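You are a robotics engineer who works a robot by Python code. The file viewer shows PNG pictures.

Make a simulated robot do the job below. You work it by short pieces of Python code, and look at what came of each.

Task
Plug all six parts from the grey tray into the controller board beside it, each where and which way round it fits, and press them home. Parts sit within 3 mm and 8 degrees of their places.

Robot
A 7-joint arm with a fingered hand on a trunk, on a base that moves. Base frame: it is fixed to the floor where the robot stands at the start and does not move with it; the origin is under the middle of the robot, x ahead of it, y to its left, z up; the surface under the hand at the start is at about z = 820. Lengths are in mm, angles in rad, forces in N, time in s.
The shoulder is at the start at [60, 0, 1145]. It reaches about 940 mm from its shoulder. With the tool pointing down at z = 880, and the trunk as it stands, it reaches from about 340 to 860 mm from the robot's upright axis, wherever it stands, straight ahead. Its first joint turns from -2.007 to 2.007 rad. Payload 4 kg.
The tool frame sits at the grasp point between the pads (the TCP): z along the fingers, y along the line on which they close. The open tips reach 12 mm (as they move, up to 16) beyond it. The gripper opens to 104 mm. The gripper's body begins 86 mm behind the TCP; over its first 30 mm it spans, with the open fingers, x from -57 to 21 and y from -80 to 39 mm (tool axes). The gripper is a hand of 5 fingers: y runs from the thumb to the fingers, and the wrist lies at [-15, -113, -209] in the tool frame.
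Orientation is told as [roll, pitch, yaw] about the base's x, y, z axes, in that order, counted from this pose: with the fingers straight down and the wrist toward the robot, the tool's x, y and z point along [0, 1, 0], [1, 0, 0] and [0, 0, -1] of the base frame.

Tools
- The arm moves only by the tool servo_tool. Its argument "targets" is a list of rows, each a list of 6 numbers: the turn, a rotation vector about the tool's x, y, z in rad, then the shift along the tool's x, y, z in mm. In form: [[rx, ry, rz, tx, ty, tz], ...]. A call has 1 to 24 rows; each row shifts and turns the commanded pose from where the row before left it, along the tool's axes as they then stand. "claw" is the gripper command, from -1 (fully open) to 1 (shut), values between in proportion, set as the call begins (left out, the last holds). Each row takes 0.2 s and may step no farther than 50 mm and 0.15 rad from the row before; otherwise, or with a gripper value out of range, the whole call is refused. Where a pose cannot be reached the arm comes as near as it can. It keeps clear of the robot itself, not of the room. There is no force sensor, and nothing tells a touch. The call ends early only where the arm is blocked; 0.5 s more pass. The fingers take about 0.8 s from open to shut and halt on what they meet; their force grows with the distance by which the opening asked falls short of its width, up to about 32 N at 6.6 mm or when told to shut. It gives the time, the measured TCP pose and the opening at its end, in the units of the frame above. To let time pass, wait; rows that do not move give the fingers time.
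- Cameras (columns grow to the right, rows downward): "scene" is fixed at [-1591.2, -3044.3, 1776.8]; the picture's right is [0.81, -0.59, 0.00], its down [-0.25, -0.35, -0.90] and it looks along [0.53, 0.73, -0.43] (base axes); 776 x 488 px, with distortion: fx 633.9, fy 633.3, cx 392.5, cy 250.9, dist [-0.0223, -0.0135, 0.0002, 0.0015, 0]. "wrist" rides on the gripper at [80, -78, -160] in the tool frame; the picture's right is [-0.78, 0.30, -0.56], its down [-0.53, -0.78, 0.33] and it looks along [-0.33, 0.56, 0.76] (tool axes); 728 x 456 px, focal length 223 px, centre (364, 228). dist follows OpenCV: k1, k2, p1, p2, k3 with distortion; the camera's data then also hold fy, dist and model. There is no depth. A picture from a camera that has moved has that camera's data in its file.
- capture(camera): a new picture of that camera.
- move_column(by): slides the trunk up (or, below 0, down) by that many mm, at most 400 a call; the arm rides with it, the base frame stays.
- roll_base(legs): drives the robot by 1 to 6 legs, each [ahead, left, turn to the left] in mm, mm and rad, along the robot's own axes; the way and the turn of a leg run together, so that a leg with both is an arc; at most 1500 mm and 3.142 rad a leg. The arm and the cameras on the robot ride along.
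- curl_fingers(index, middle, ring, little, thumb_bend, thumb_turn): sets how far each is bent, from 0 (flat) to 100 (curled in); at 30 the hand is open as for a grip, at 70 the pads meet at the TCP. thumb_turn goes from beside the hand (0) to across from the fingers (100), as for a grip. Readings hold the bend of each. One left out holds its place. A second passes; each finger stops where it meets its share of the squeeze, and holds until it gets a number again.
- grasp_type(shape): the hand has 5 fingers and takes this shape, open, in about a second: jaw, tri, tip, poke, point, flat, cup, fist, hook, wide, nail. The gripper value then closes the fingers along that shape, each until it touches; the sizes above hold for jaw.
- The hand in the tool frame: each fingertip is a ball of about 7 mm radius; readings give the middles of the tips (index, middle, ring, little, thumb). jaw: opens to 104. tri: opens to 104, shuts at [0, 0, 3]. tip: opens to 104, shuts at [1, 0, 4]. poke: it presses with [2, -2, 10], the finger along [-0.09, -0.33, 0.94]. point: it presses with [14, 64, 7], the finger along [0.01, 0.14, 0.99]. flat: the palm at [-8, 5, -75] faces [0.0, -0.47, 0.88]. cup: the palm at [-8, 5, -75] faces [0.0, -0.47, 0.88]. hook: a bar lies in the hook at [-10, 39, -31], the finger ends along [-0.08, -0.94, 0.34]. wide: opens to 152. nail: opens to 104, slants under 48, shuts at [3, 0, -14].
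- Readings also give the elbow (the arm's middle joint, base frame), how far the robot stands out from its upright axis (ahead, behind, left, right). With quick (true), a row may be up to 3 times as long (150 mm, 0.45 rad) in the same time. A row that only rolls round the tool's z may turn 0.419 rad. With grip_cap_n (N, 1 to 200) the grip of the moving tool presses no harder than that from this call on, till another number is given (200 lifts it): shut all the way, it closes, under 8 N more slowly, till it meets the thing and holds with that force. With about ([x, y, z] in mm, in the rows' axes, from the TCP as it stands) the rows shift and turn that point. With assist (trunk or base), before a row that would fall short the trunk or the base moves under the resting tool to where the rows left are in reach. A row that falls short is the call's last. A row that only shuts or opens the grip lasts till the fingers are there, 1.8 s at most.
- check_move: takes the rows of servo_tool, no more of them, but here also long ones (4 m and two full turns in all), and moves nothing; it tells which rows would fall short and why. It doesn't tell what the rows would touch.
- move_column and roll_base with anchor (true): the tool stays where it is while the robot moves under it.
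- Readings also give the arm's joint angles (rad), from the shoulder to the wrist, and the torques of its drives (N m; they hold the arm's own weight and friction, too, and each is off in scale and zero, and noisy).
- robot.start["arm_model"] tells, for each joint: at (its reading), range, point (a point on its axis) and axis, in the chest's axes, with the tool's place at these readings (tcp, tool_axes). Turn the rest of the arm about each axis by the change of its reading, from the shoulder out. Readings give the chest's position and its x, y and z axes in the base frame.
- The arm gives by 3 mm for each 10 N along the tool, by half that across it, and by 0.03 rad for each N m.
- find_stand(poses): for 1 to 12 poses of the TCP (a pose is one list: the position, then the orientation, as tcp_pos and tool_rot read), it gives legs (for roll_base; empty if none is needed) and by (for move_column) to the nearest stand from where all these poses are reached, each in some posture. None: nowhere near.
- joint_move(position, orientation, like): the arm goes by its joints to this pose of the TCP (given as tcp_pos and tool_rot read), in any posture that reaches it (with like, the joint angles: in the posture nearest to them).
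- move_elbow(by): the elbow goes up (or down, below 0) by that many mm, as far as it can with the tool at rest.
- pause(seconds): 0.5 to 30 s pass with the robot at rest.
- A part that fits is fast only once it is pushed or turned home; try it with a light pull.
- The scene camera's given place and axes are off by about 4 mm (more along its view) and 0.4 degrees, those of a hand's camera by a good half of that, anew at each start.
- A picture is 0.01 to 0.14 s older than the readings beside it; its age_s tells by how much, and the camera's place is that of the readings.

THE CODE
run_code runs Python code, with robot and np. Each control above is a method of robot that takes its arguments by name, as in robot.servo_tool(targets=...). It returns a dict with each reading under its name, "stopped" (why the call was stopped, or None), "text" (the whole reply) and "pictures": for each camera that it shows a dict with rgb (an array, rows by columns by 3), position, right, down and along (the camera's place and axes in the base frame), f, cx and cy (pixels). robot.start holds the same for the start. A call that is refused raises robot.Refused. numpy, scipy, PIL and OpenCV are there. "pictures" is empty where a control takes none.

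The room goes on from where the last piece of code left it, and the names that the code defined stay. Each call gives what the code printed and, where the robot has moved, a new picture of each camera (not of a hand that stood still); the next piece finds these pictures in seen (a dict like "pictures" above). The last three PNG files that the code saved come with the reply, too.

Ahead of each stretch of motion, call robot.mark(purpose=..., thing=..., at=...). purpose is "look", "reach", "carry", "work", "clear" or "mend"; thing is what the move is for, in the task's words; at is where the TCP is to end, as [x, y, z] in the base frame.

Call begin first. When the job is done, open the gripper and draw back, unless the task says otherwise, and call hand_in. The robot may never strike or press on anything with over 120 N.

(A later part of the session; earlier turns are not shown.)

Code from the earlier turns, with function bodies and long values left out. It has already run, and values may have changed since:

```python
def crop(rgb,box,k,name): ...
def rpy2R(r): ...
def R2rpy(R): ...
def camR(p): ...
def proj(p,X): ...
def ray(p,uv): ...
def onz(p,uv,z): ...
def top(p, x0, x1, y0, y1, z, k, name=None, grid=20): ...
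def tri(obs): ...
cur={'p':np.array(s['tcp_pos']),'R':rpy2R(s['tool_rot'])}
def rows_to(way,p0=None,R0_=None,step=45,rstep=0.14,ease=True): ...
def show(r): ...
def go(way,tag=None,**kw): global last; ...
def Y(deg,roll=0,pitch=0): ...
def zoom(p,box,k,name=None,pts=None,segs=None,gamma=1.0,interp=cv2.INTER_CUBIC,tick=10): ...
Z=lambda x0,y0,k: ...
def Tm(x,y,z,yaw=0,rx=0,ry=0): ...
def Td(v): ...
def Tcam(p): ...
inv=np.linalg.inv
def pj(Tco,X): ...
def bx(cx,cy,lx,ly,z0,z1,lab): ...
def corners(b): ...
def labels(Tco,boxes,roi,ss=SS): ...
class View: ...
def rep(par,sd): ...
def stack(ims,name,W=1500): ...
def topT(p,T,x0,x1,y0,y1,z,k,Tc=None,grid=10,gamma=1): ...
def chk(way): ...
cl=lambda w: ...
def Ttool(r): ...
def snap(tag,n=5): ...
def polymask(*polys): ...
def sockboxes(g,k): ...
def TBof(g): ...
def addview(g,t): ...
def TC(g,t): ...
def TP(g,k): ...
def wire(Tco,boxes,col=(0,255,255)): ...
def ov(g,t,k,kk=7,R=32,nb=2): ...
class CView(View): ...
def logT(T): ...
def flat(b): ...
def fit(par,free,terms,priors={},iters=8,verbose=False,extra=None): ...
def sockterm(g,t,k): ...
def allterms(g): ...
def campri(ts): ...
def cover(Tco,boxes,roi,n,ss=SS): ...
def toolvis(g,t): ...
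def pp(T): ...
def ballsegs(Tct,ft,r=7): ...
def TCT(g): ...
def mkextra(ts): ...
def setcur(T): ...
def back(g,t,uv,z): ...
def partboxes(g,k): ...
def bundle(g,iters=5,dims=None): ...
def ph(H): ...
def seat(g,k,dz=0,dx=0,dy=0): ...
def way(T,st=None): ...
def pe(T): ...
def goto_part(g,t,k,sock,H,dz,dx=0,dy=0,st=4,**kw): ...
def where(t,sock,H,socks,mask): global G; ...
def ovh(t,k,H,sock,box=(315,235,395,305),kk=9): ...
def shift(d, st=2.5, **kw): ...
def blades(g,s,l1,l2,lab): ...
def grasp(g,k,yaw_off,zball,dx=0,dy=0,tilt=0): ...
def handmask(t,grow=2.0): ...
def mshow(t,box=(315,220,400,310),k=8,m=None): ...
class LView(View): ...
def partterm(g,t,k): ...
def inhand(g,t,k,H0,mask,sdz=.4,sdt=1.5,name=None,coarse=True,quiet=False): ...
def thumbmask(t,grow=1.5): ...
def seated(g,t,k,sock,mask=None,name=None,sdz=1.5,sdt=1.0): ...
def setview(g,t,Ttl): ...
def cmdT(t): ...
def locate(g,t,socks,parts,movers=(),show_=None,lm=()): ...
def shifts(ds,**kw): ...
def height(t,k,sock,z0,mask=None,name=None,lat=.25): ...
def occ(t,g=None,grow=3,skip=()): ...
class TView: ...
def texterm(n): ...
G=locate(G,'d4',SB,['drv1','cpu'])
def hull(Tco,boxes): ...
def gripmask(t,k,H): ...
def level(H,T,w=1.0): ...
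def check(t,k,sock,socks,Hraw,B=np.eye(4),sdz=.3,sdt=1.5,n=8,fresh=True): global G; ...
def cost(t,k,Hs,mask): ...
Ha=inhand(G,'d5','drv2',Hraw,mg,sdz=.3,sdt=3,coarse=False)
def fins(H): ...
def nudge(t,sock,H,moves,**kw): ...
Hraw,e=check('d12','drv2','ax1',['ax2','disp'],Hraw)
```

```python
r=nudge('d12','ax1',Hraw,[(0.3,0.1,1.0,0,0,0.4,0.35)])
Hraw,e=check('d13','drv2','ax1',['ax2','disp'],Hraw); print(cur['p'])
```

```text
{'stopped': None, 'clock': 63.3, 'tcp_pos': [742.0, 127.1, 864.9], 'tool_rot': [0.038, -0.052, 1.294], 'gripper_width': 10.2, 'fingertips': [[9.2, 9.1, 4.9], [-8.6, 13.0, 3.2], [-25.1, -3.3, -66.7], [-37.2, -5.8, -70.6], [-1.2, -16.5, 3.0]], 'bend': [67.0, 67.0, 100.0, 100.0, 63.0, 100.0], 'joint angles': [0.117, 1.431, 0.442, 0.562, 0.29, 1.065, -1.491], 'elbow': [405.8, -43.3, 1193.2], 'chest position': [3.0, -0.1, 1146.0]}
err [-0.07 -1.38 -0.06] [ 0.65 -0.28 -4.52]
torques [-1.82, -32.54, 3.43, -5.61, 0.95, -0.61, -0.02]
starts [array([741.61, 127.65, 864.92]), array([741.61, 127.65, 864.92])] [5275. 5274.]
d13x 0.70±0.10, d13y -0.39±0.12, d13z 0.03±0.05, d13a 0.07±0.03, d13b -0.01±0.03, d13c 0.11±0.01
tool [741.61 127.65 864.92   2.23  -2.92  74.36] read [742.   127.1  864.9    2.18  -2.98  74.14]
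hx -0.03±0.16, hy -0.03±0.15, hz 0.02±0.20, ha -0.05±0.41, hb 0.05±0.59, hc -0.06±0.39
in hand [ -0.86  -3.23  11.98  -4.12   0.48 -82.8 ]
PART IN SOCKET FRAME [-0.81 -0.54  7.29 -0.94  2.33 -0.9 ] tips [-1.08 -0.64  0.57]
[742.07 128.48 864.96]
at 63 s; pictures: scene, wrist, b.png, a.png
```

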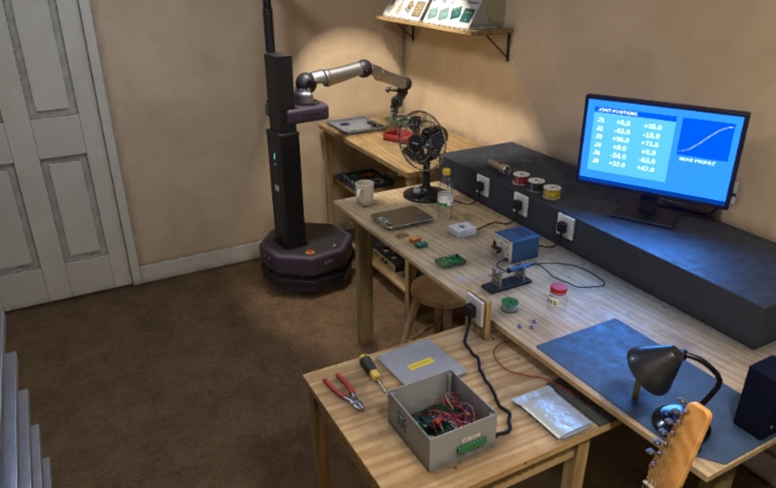

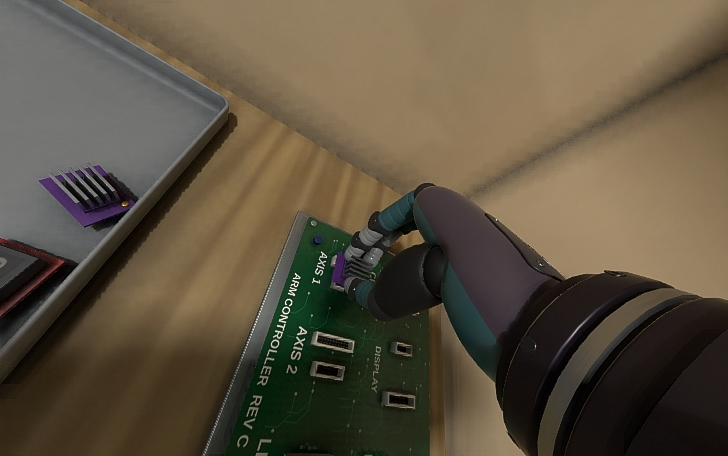

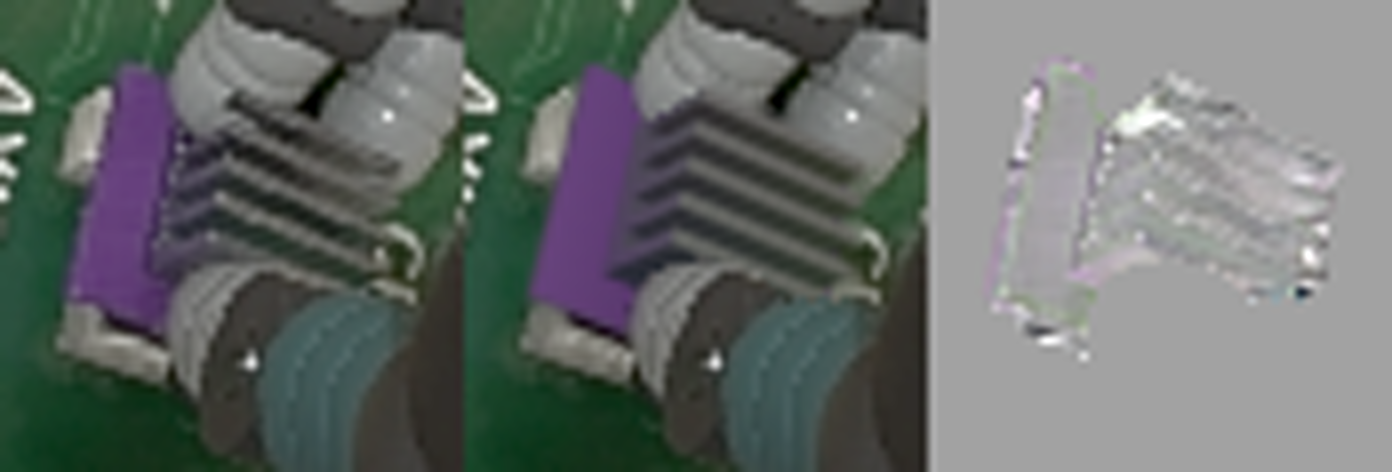

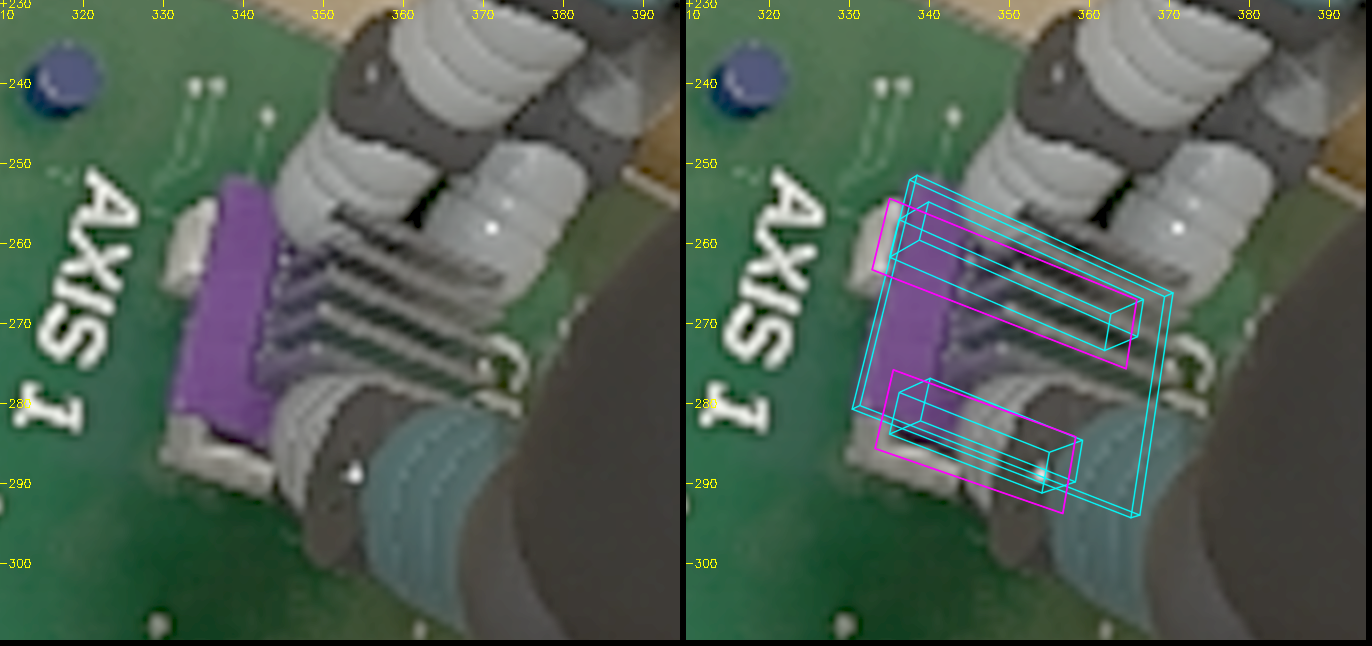

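```python
r=nudge('d13','ax1',Hraw,[(0,0.2,1.8,0,0,0,1)])
Hraw,e=check('d14','drv2','ax1',['ax2','disp'],Hraw); print(cur['p'])
```

```text
{'stopped': None, 'clock': 63.8, 'tcp_pos': [742.0, 127.1, 865.0], 'tool_rot': [0.039, -0.052, 1.294], 'gripper_width': 10.2, 'fingertips': [[9.2, 9.1, 4.9], [-8.6, 13.0, 3.2], [-25.1, -3.3, -66.7], [-37.2, -5.8, -70.6], [-1.2, -16.5, 3.0]], 'bend': [67.0, 67.0, 100.0, 100.0, 63.0, 100.0], 'joint angles': [0.117, 1.429, 0.442, 0.562, 0.29, 1.065, -1.491], 'elbow': [405.8, -43.3, 1193.2], 'chest position': [3.2, 0.0, 1145.9]}
err [-0.09 -1.58 -1.76] [ 0.92  0.69 -4.46]
torques [-1.54, -35.51, 3.57, -5.91, 1.09, -0.54, 0.05]
starts [array([741.61, 127.66, 865.04]), array([741.61, 127.66, 865.04])] [5453. 5454.]
d14x 0.59±0.10, d14y -0.36±0.12, d14z 0.01±0.05, d14a 0.07±0.03, d14b -0.03±0.03, d14c 0.12±0.01
tool [741.61 127.66 865.04   2.25  -2.89  74.39] read [742.   127.1  865.     2.23  -2.98  74.14]
hx -0.01±0.16, hy 0.00±0.15, hz 0.01±0.20, ha 0.01±0.42, hb 0.03±0.61, hc 0.01±0.41
in hand [ -0.82  -3.31  11.95  -4.07   0.56 -82.92]
PART IN SOCKET FRAME [-0.86 -0.6   7.43 -0.92  2.43 -1.  ] tips [-1.15 -0.7   0.72]
[742.09 128.68 866.76]
at 64 s; pictures: scene, wrist, b.png, a.png
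```

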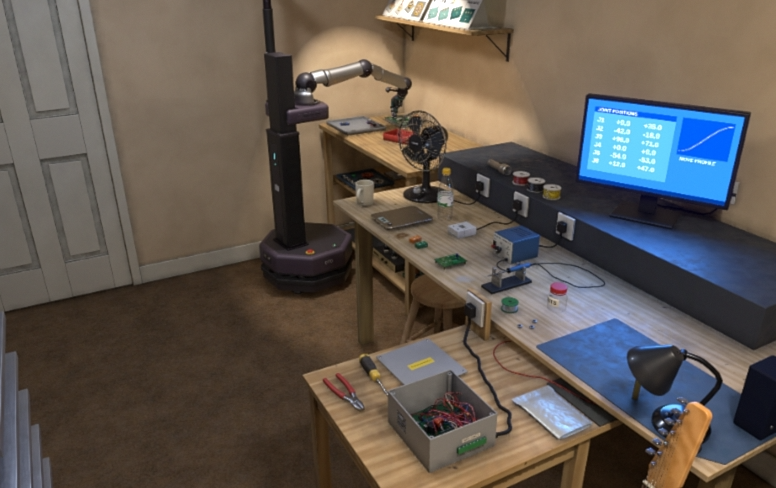

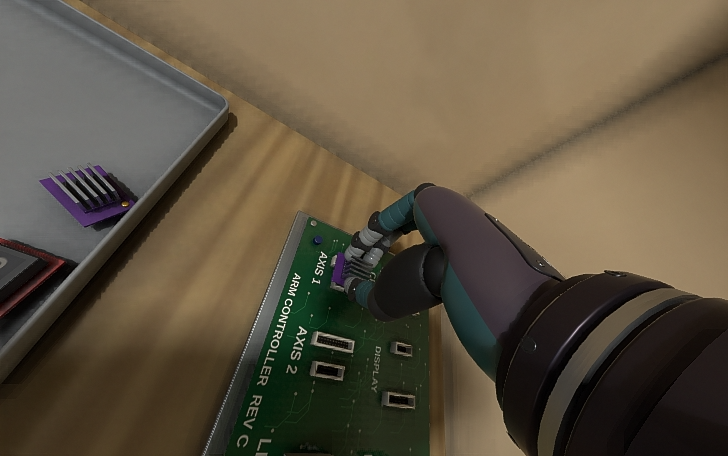

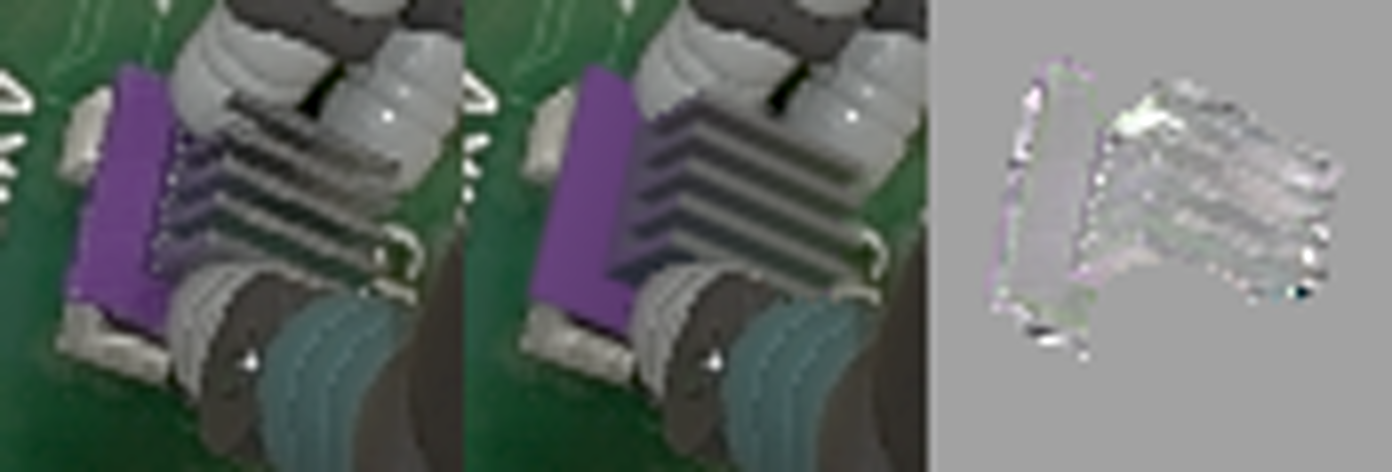

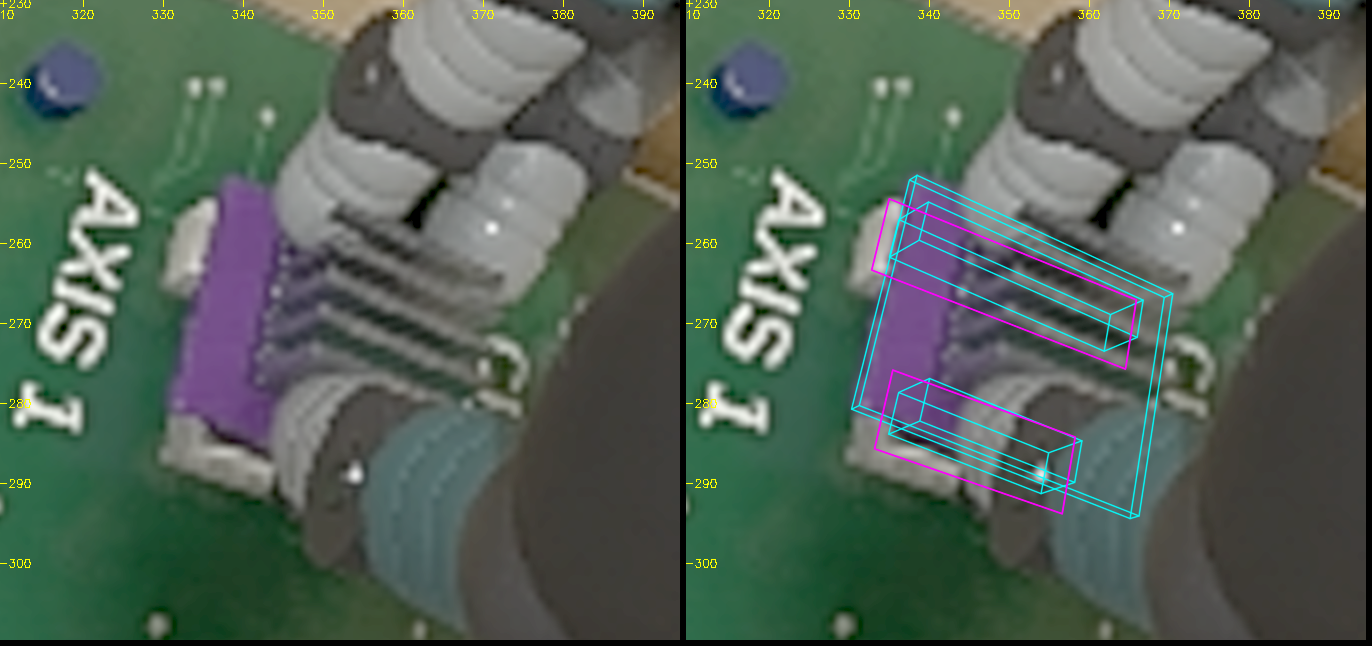

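```python
HD={}
h=Ha
for t in ['d5','d6','d7','d8','d9','d10','d11','d12','d13','d14']:
    h=inhand(G,t,'drv2',h,gripmask(t,'drv2',h),sdz=.1,sdt=2,coarse=False,quiet=True); h=inhand(G,t,'drv2',h,gripmask(t,'drv2',h),sdz=.1,sdt=2,coarse=False,quiet=True); HD[t]=h
    cs=[]; cam=inv(TCT(G))[:3,3]; hs=[]
    for dz in(-4,-2,0,2,4):
        h2=h.copy(); d=h[:3,3]-cam; h2[:3,3]+=d*dz/d[2]; hs.append(inhand(G,t,'drv2',h2,gripmask(t,'drv2',h),sdz=.03,sdt=2,coarse=False,quiet=True))
    c=np.array(cost(t,'drv2',[hs[2]]+hs,gripmask(t,'drv2',h))[1:]); z=[x[2,3] for x in hs]; a=np.polyfit(z,c,2); print(t,np.round(z,1),c,round(-a[1]/2/a[0],1))
```

```text
d5 [ 8.7 10.7 12.7 14.7 16.8] [793 769 760 762 773] 13.5
d6 [ 8.6 10.6 12.6 14.7 16.7] [868 866 887 934 973] 9.0
d7 [ 8.6 10.6 12.6 14.6 16.6] [800 770 769 800 852] 11.6
d8 [ 8.6 10.6 12.6 14.6 16.6] [807 781 785 825 871] 11.2
d9 [ 8.5 10.5 12.5 14.5 16.5] [918 894 907 951 994] 10.7
d10 [ 8.5 10.5 12.5 14.5 16.5] [816 779 767 782 818] 12.5
d11 [ 8.5 10.5 12.5 14.5 16.5] [872 830 826 861 919] 11.8
d12 [ 8.5 10.5 12.5 14.5 16.5] [833 796 799 838 890] 11.5
d13 [ 8.5 10.5 12.5 14.5 16.5] [831 796 799 837 883] 11.4
d14 [ 8.5 10.5 12.5 14.4 16.5] [872 837 834 864 903] 11.8
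at 64 s; pictures: none, as the robot has not moved
```

```python
r=nudge('d14','ax1',Hraw,[(0,0,1.8,0,0,0),(0.5,0.5,0,0.5,-1.2,0.3)])
Hraw,e=check('d15','drv2','ax1',['ax2','disp'],Hraw,sdz=.1); print(cur['p'])
```

```text
{'stopped': None, 'clock': 64.8, 'tcp_pos': [741.7, 128.8, 867.7], 'tool_rot': [0.026, -0.065, 1.307], 'gripper_width': 10.9, 'fingertips': [[9.9, 10.0, 5.5], [-9.9, 12.0, 1.7], [-25.1, -3.3, -66.7], [-37.2, -5.8, -70.6], [0.9, -15.2, 2.9]], 'bend': [66.0, 67.0, 100.0, 100.0, 63.0, 100.0], 'joint angles': [0.127, 1.417, 0.452, 0.586, 0.295, 1.051, -1.513], 'elbow': [401.5, -41.9, 1196.5], 'chest position': [3.6, 0.3, 1146.0]}
err [-0.52 -0.2  -0.88] [4.02 6.63 2.61]
torques [0.06, -34.8, 3.16, -5.75, 0.76, -0.2, -0.02]
starts [array([741.94, 128.97, 867.9 ]), array([741.94, 128.97, 867.9 ])] [5495. 5494.]
d15x -0.50±0.10, d15y -0.03±0.12, d15z -0.98±0.05, d15a 0.10±0.03, d15b 0.05±0.03, d15c 0.19±0.01
tool [741.94 128.97 867.9    1.5   -3.59  74.96] read [741.7  128.8  867.7    1.49  -3.72  74.89]
hx 0.02±0.14, hy 0.06±0.14, hz -0.00±0.07, ha 0.25±0.46, hb -0.02±0.61, hc -0.01±0.40
in hand [  0.15  -2.96  11.98  -3.14   0.22 -85.34]
PART IN SOCKET FRAME [-1.42  1.34 10.29  0.56  1.42 -2.88] tips [-1.58  1.42  3.57]
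[742.22 129.   868.58]
at 65 s; pictures: scene, wrist, b.png, a.png
```

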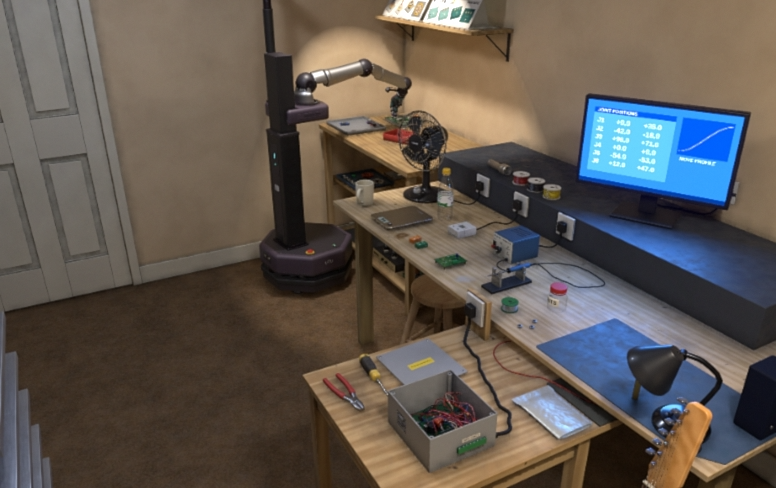

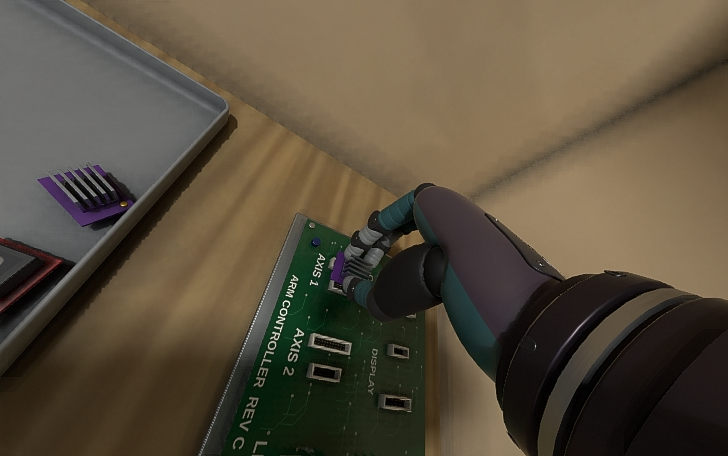

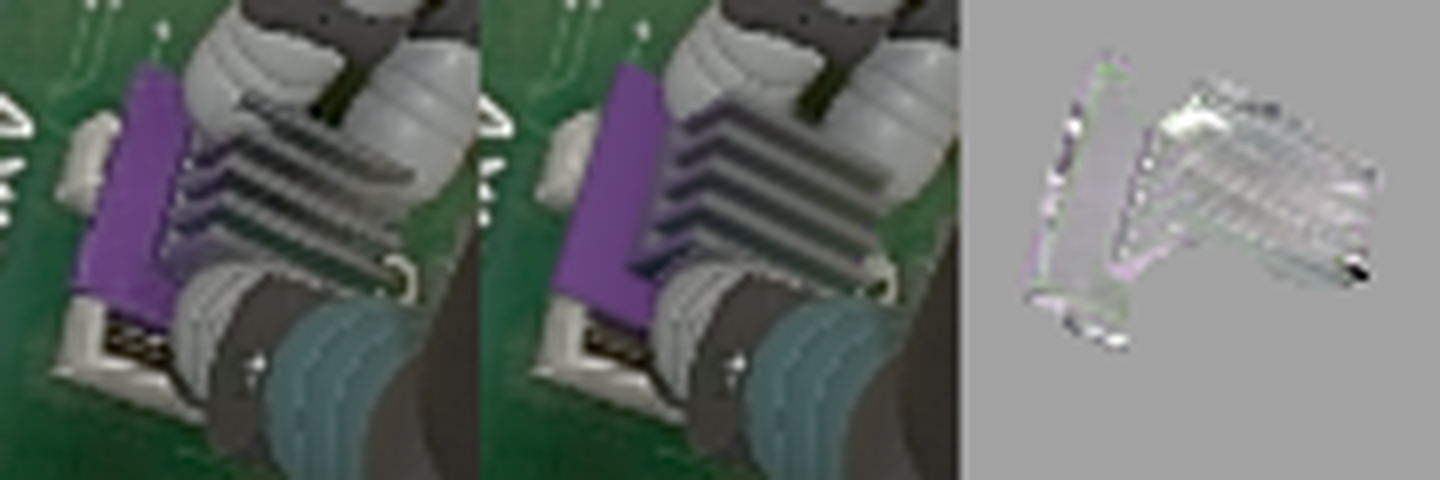

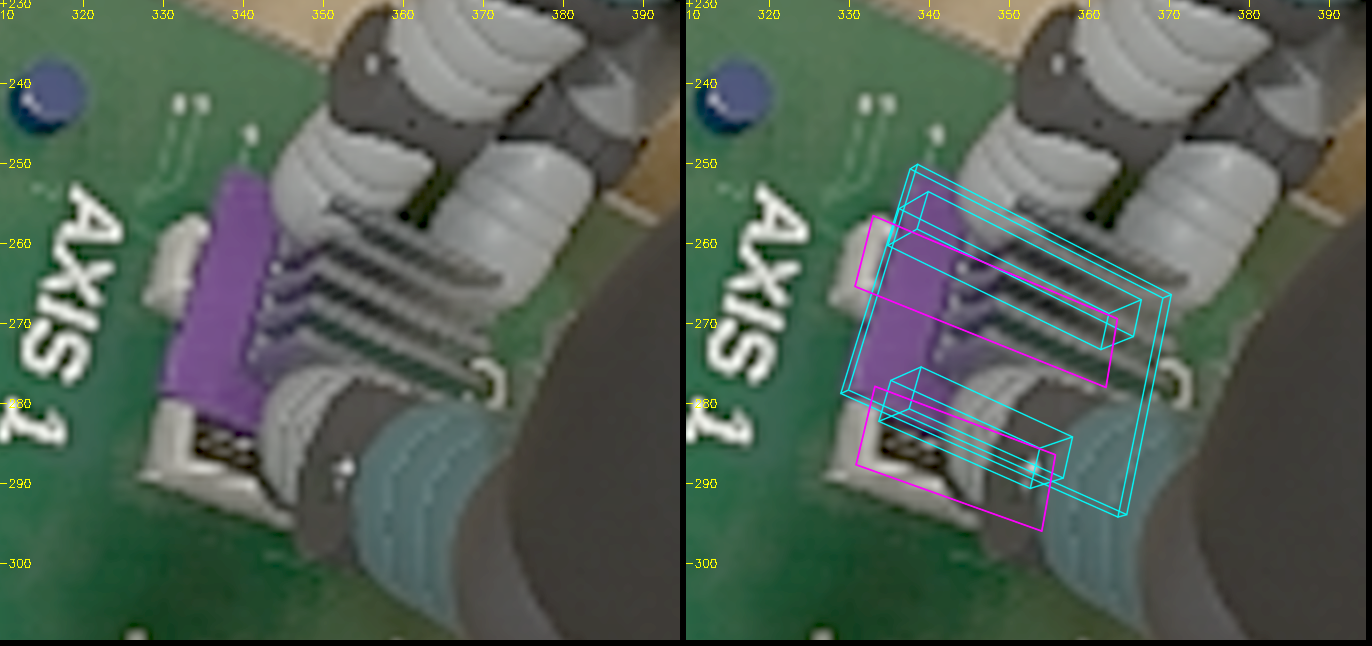

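```python
r=nudge('d15','ax1',Hraw,[(1.6,-1.3,-1.4,-0.3,-0.8,2.8)])
Hraw,e=check('d16','drv2','ax1',['ax2','disp'],Hraw,sdz=.1); print(cur['p'])
```

```text
{'stopped': None, 'clock': 65.8, 'tcp_pos': [744.7, 127.7, 867.0], 'tool_rot': [0.011, -0.06, 1.353], 'gripper_width': 10.6, 'fingertips': [[10.9, 8.5, 3.8], [-9.3, 13.2, 2.9], [-25.1, -3.3, -66.7], [-37.2, -5.8, -70.6], [0.9, -16.7, 3.1]], 'bend': [67.0, 67.0, 100.0, 100.0, 63.0, 100.0], 'joint angles': [0.117, 1.44, 0.454, 0.536, 0.283, 1.094, -1.55], 'elbow': [405.6, -42.5, 1193.1], 'chest position': [3.6, 0.2, 1146.0]}
err [ 1.4   0.02 -0.18] [ 2.26  6.61 -1.2 ]
torques [-1.25, -33.86, 2.67, -5.81, 0.76, 0.0, 0.01]
starts [array([743.58, 127.41, 867.2 ]), array([743.58, 127.41, 867.2 ])] [5459. 5459.]
d16x 1.33±0.10, d16y -0.48±0.11, d16z 0.87±0.05, d16a 0.19±0.03, d16b 0.04±0.03, d16c 0.12±0.01
tool [743.58 127.41 867.2    0.56  -3.46  77.74] read [744.7  127.7  867.     0.63  -3.44  77.52]
hx -0.04±0.12, hy -0.04±0.12, hz 0.00±0.07, ha -0.14±0.39, hb 0.31±0.51, hc 0.00±0.36
in hand [  0.34  -3.75  11.92  -3.72   1.71 -81.6 ]
PART IN SOCKET FRAME [ 0.46 -0.84  9.6  -0.21  1.75  3.66] tips [ 0.26 -0.88  2.88]
[743.3  127.68 867.18]
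at 66 s; pictures: scene, wrist, b.png, a.png
```

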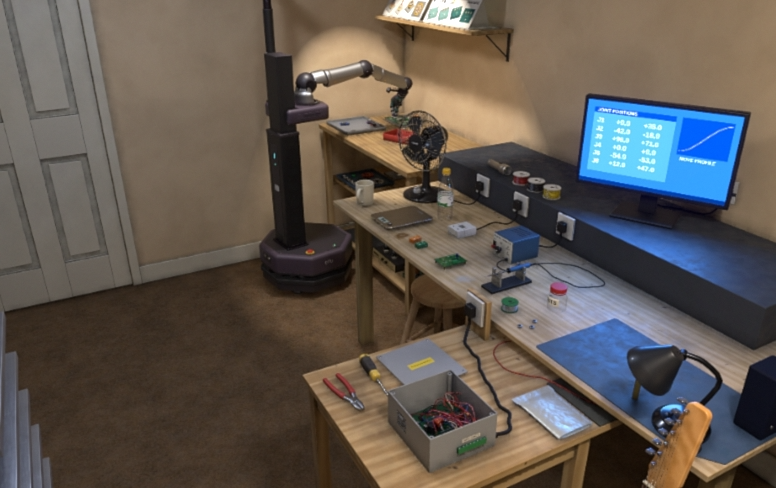

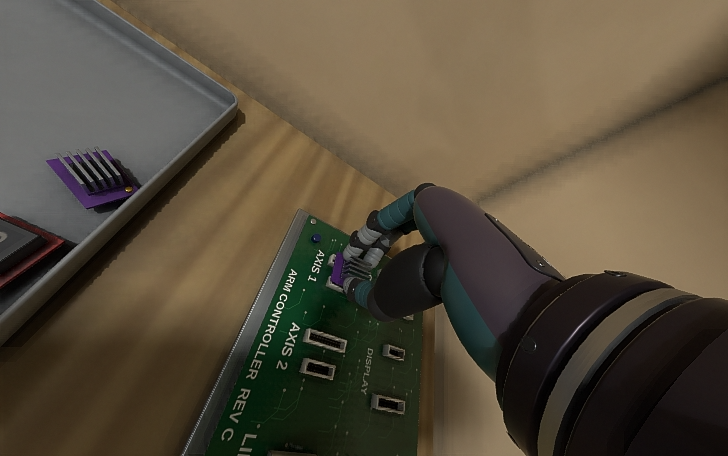

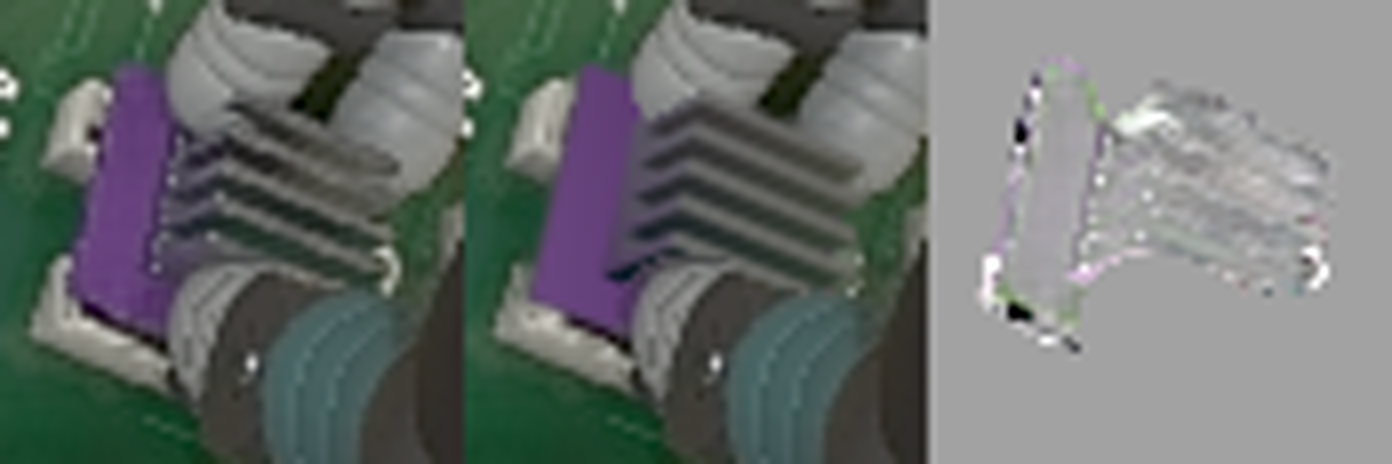

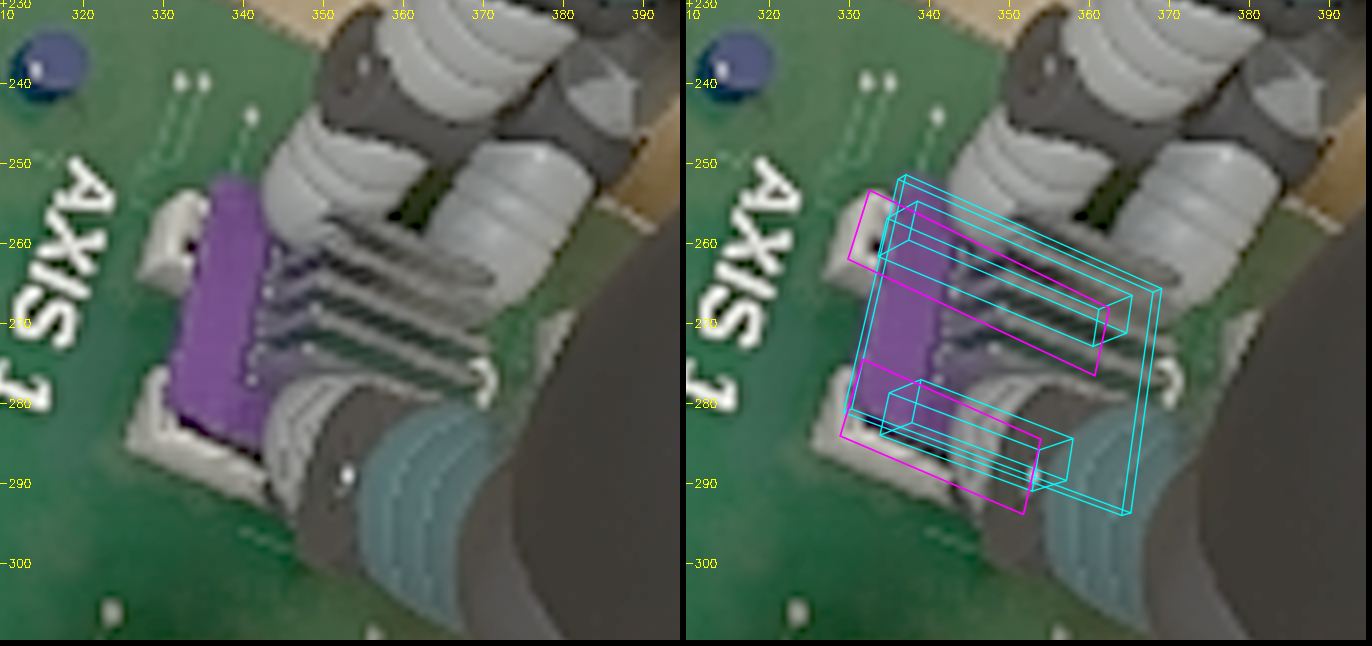

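```python
r=nudge('d16','ax1',Hraw,[(0,0.4,0,0,0,-1.5),(0,0,0,0,0,0),(0,0,0,0,0,0),(0,0,0,0,0,0)],grip_cap_n=8)
Hraw,e=check('d17','drv2','ax1',['ax2','disp'],Hraw,sdz=.1); print(cur['p'])
```

```text
{'stopped': None, 'clock': 67.1, 'tcp_pos': [745.0, 127.9, 867.2], 'tool_rot': [0.011, -0.06, 1.328], 'gripper_width': 12.7, 'fingertips': [[9.5, 8.4, 3.6], [-9.5, 12.7, 1.9], [-25.1, -3.3, -66.7], [-37.2, -5.8, -70.6], [-1.3, -17.2, 2.9]], 'bend': [67.0, 67.0, 100.0, 100.0, 63.0, 100.0], 'joint angles': [0.122, 1.428, 0.452, 0.564, 0.286, 1.066, -1.534], 'elbow': [402.4, -41.3, 1195.1], 'chest position': [3.6, 0.3, 1146.0]}
err [ 1.58 -0.14  0.02] [ 2.43  6.55 -0.02]
torques [-0.43, -34.61, 2.93, -5.83, 0.69, -0.14, 0.02]
starts [array([743.84, 127.66, 867.37]), array([743.84, 127.66, 867.37])] [5351. 5353.]
d17x 0.26±0.10, d17y -0.22±0.11, d17z -1.29±0.05, d17a 0.11±0.03, d17b 0.04±0.03, d17c 0.23±0.01
tool [743.84 127.66 867.37   0.65  -3.36  76.35] read [745.   127.9  867.2    0.63  -3.44  76.09]
hx 0.06±0.17, hy 0.02±0.12, hz 0.00±0.07, ha 0.05±0.41, hb -0.35±0.68, hc -0.03±0.46
in hand [ -0.33  -4.18  11.9   -3.49   0.93 -82.48]
PART IN SOCKET FRAME [ 1.21 -1.06  9.76 -0.07  1.13  1.36] tips [ 1.07 -1.07  3.05]
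[743.42 128.04 867.18]
at 67 s; pictures: scene, wrist, b.png, a.png
```

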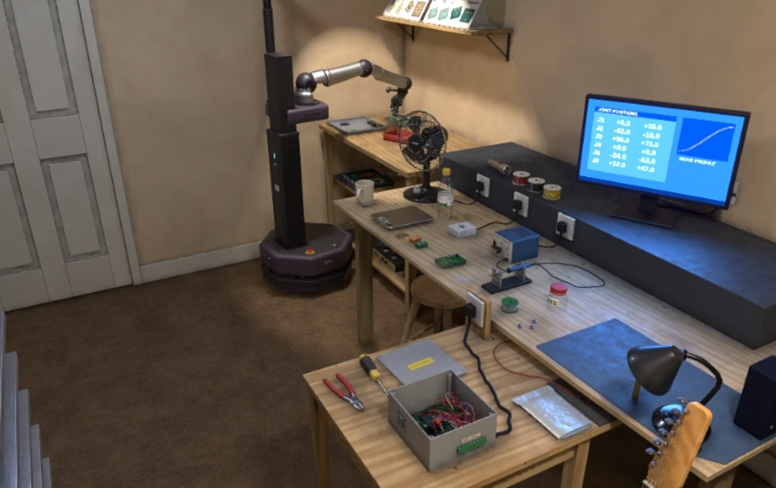

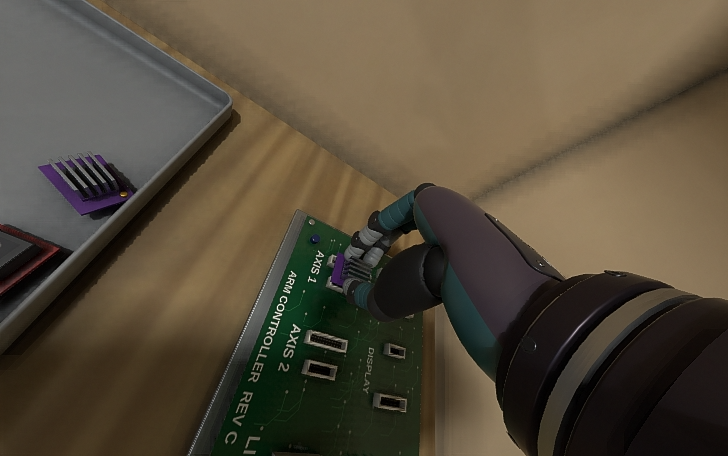

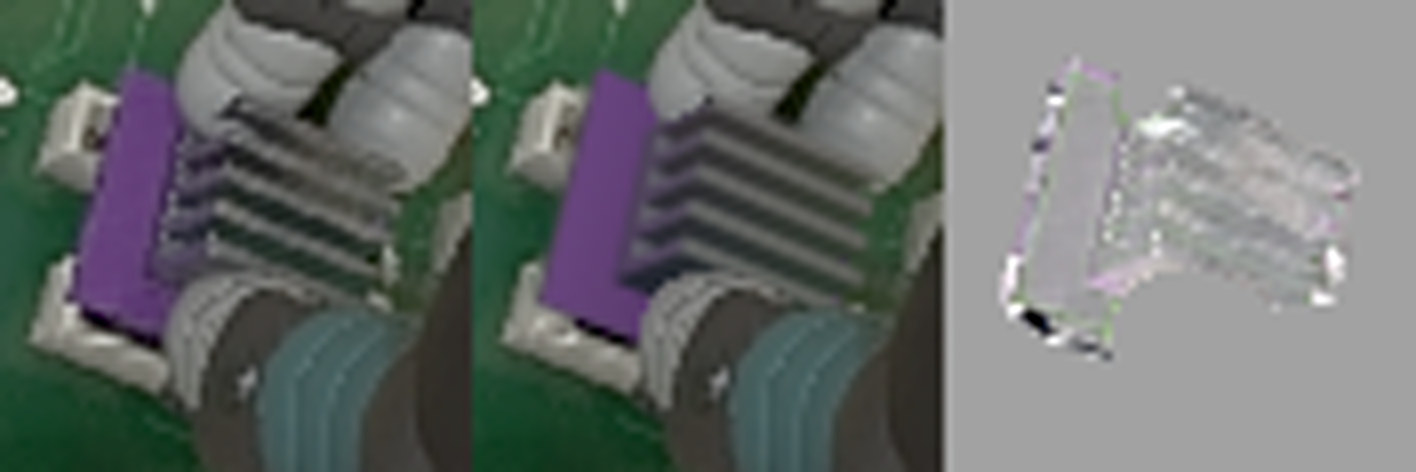

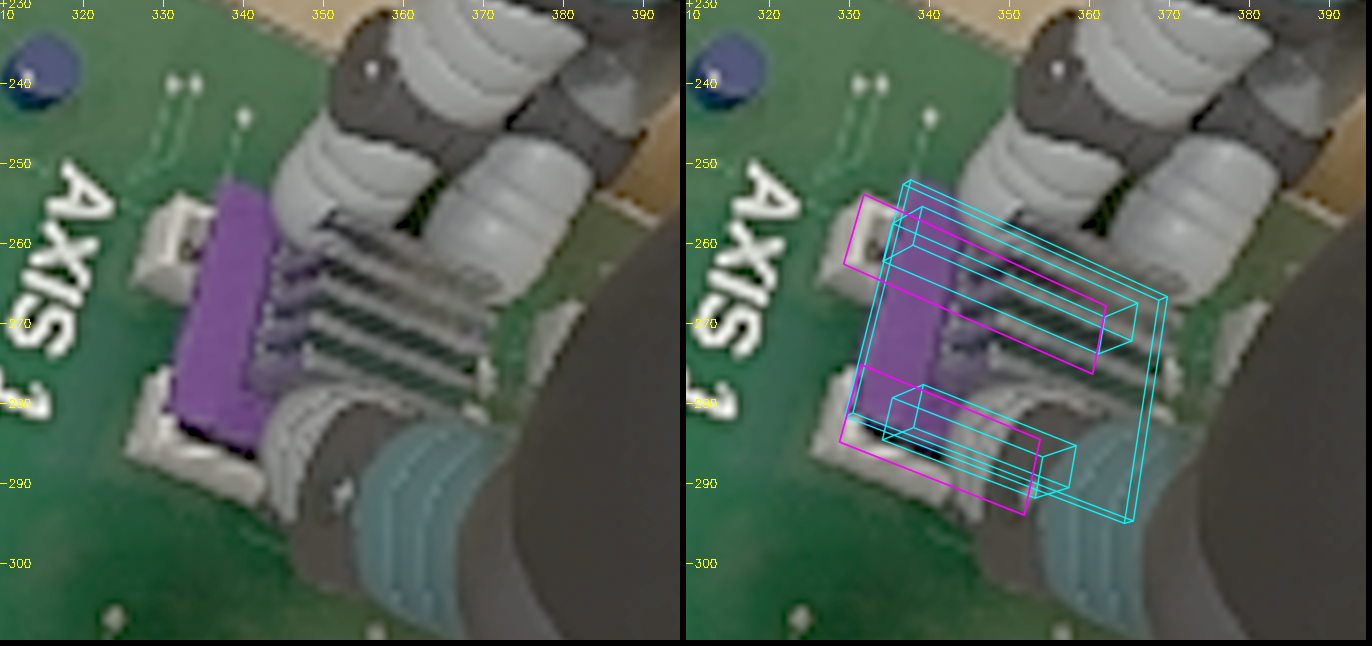

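```python
r=nudge('d17','ax1',Hraw,[(-1.2,1.2,-1.5,0,0,-1.3)])
Hraw,e=check('d18','drv2','ax1',['ax2','disp'],Hraw,sdz=.1); print(cur['p'])
```

```text
{'stopped': None, 'clock': 67.8, 'tcp_pos': [742.1, 127.3, 865.6], 'tool_rot': [0.012, -0.06, 1.31], 'gripper_width': 12.4, 'fingertips': [[9.5, 8.4, 3.6], [-9.5, 12.7, 1.9], [-25.1, -3.3, -66.7], [-37.2, -5.8, -70.6], [-0.5, -18.4, 2.6]], 'bend': [68.0, 67.0, 100.0, 100.0, 63.0, 100.0], 'joint angles': [0.127, 1.415, 0.452, 0.597, 0.29, 1.035, -1.525], 'elbow': [403.0, -43.3, 1201.1], 'chest position': [3.4, 0.1, 1146.0]}
err [-0.37 -2.07 -0.08] [2.82 7.46 4.73]
torques [-1.74, -33.27, 3.04, -4.87, 0.69, -0.13, 0.07]
starts [array([742.91, 127.9 , 866.24]), array([742.91, 127.9 , 866.24])] [5240. 5241.]
d18x 0.53±0.10, d18y 0.13±0.12, d18z -0.10±0.05, d18a 0.10±0.03, d18b 0.07±0.03, d18c 0.12±0.01
tool [742.91 127.9  866.24   0.62  -3.38  75.21] read [742.1  127.3  865.6    0.69  -3.44  75.06]
hx 0.13±0.15, hy 0.04±0.12, hz 0.00±0.07, ha 0.14±0.40, hb -0.58±0.64, hc -0.07±0.43
in hand [ -0.96  -4.06  11.9   -2.49  -0.31 -82.44]
PART IN SOCKET FRAME [ 0.84 -0.9   8.63  0.95 -0.15  0.18] tips [ 0.85 -0.79  1.91]
[742.47 129.37 865.68]
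at 68 s; pictures: scene, wrist, b.png, a.png
```

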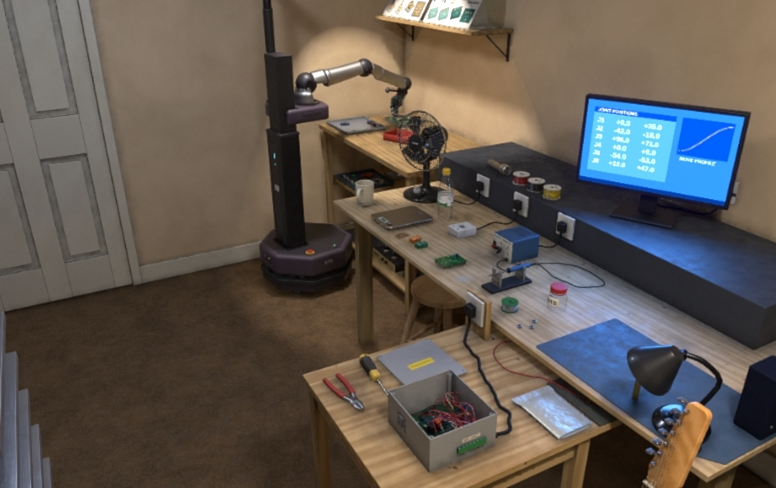

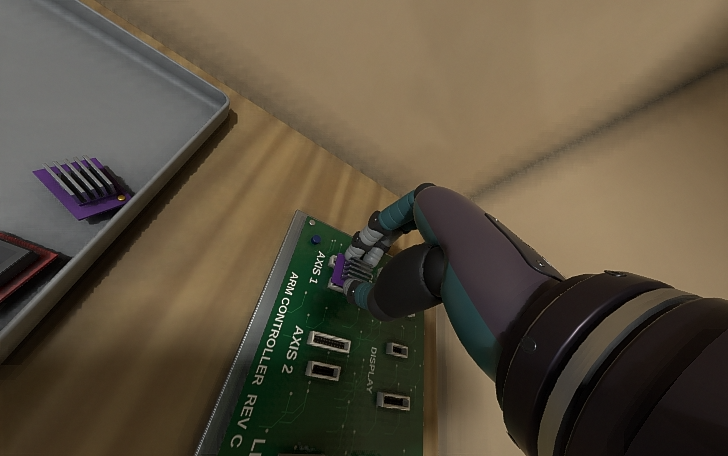

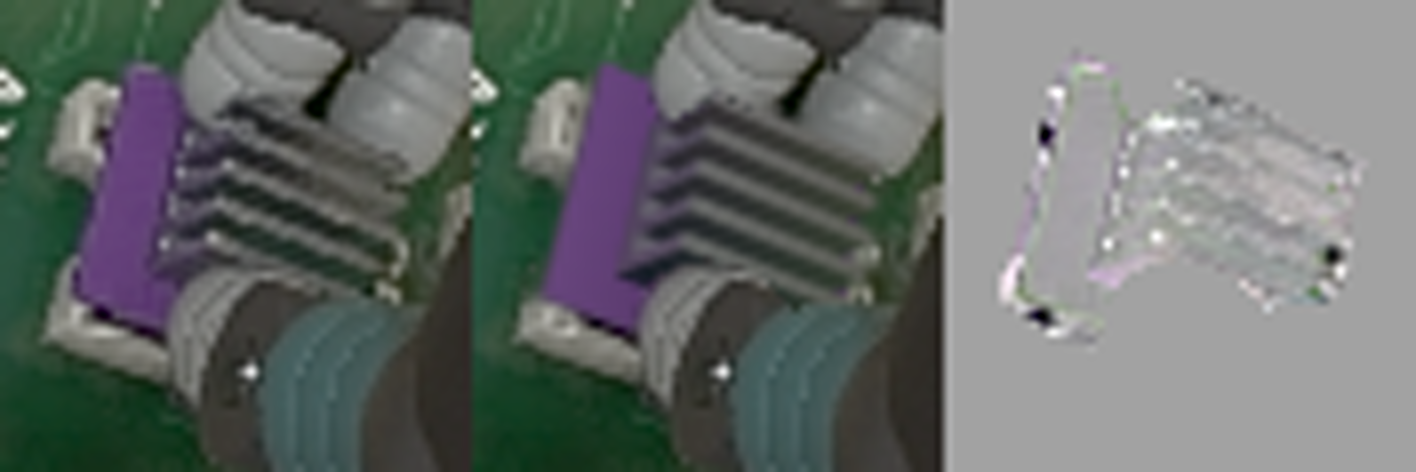

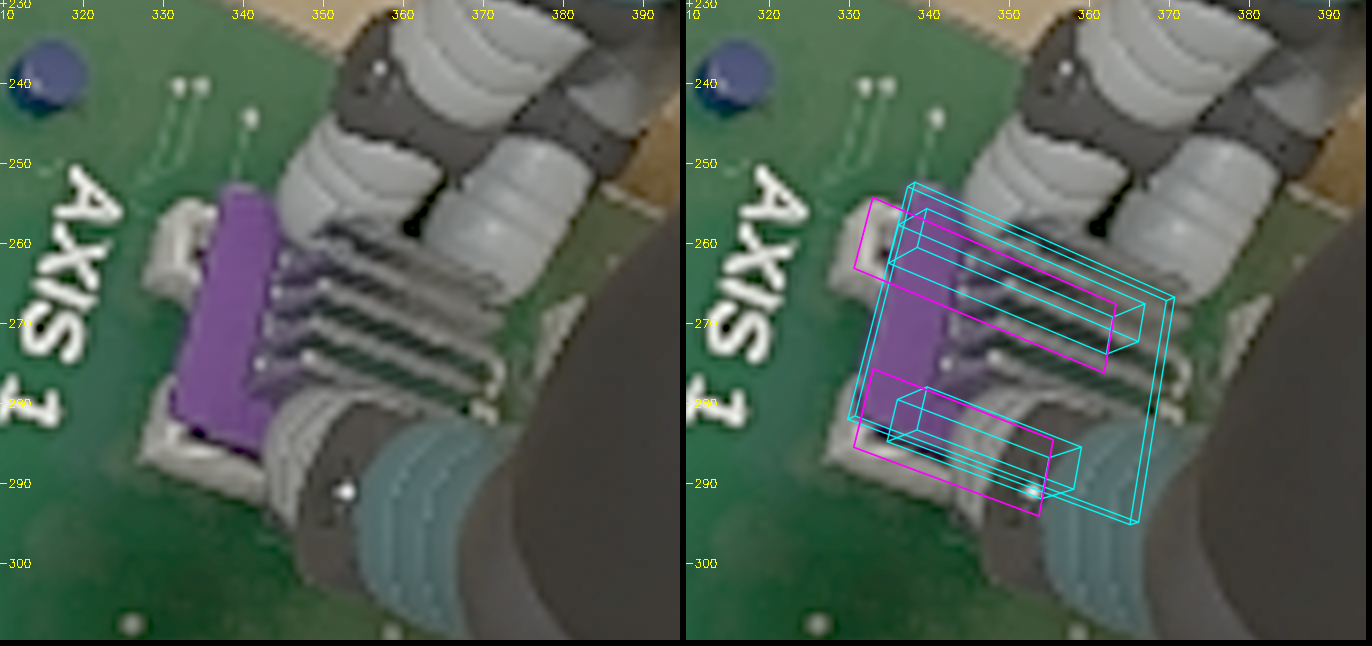

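```python
r=nudge('d18','ax1',Hraw,[(0,-0.9,-1.2,0,-2.5,0),(-3.0,0,-0.5,0,0,0,0.6)])
Hraw,e=check('d19','drv2','ax1',['ax2','disp'],Hraw,sdz=.1); print(cur['p'])
```

```text
{'stopped': None, 'clock': 69.8, 'tcp_pos': [740.0, 127.5, 864.2], 'tool_rot': [-0.037, -0.067, 1.312], 'gripper_width': 12.3, 'fingertips': [[9.5, 8.4, 3.6], [-9.5, 12.7, 1.9], [-25.1, -3.3, -66.7], [-37.2, -5.8, -70.6], [-1.7, -17.5, 2.5]], 'bend': [68.0, 67.0, 100.0, 100.0, 63.0, 100.0], 'joint angles': [0.155, 1.372, 0.468, 0.707, 0.297, 0.939, -1.578], 'elbow': [397.3, -53.4, 1212.7], 'chest position': [3.4, 0.0, 1146.0]}
err [ 1.44 -1.47  0.26] [2.45 1.69 3.71]
torques [-2.08, -30.77, 3.49, -3.37, 0.56, 0.35, 0.11]
starts [array([740.1 , 128.35, 864.75]), array([739.58, 128.37, 864.97])] [5393. 8473.]
d19x 0.43±0.10, d19y -0.74±0.11, d19z -0.35±0.06, d19a 0.09±0.03, d19b 0.08±0.03, d19c 0.11±0.01
tool [740.1  128.35 864.75  -2.11  -3.89  75.31] read [740.   127.5  864.2   -2.12  -3.84  75.17]
hx 0.15±0.13, hy 0.06±0.13, hz -0.00±0.07, ha 0.20±0.44, hb -0.95±0.61, hc -0.16±0.37
in hand [ -2.07  -3.61  11.91  -1.82  -2.99 -81.54]
PART IN SOCKET FRAME [-0.27 -0.48  7.23  1.73 -5.64  0.83] tips [ 0.39 -0.27  0.54]
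[738.56 128.97 863.94]
at 70 s; pictures: scene, wrist, b.png, a.png
```

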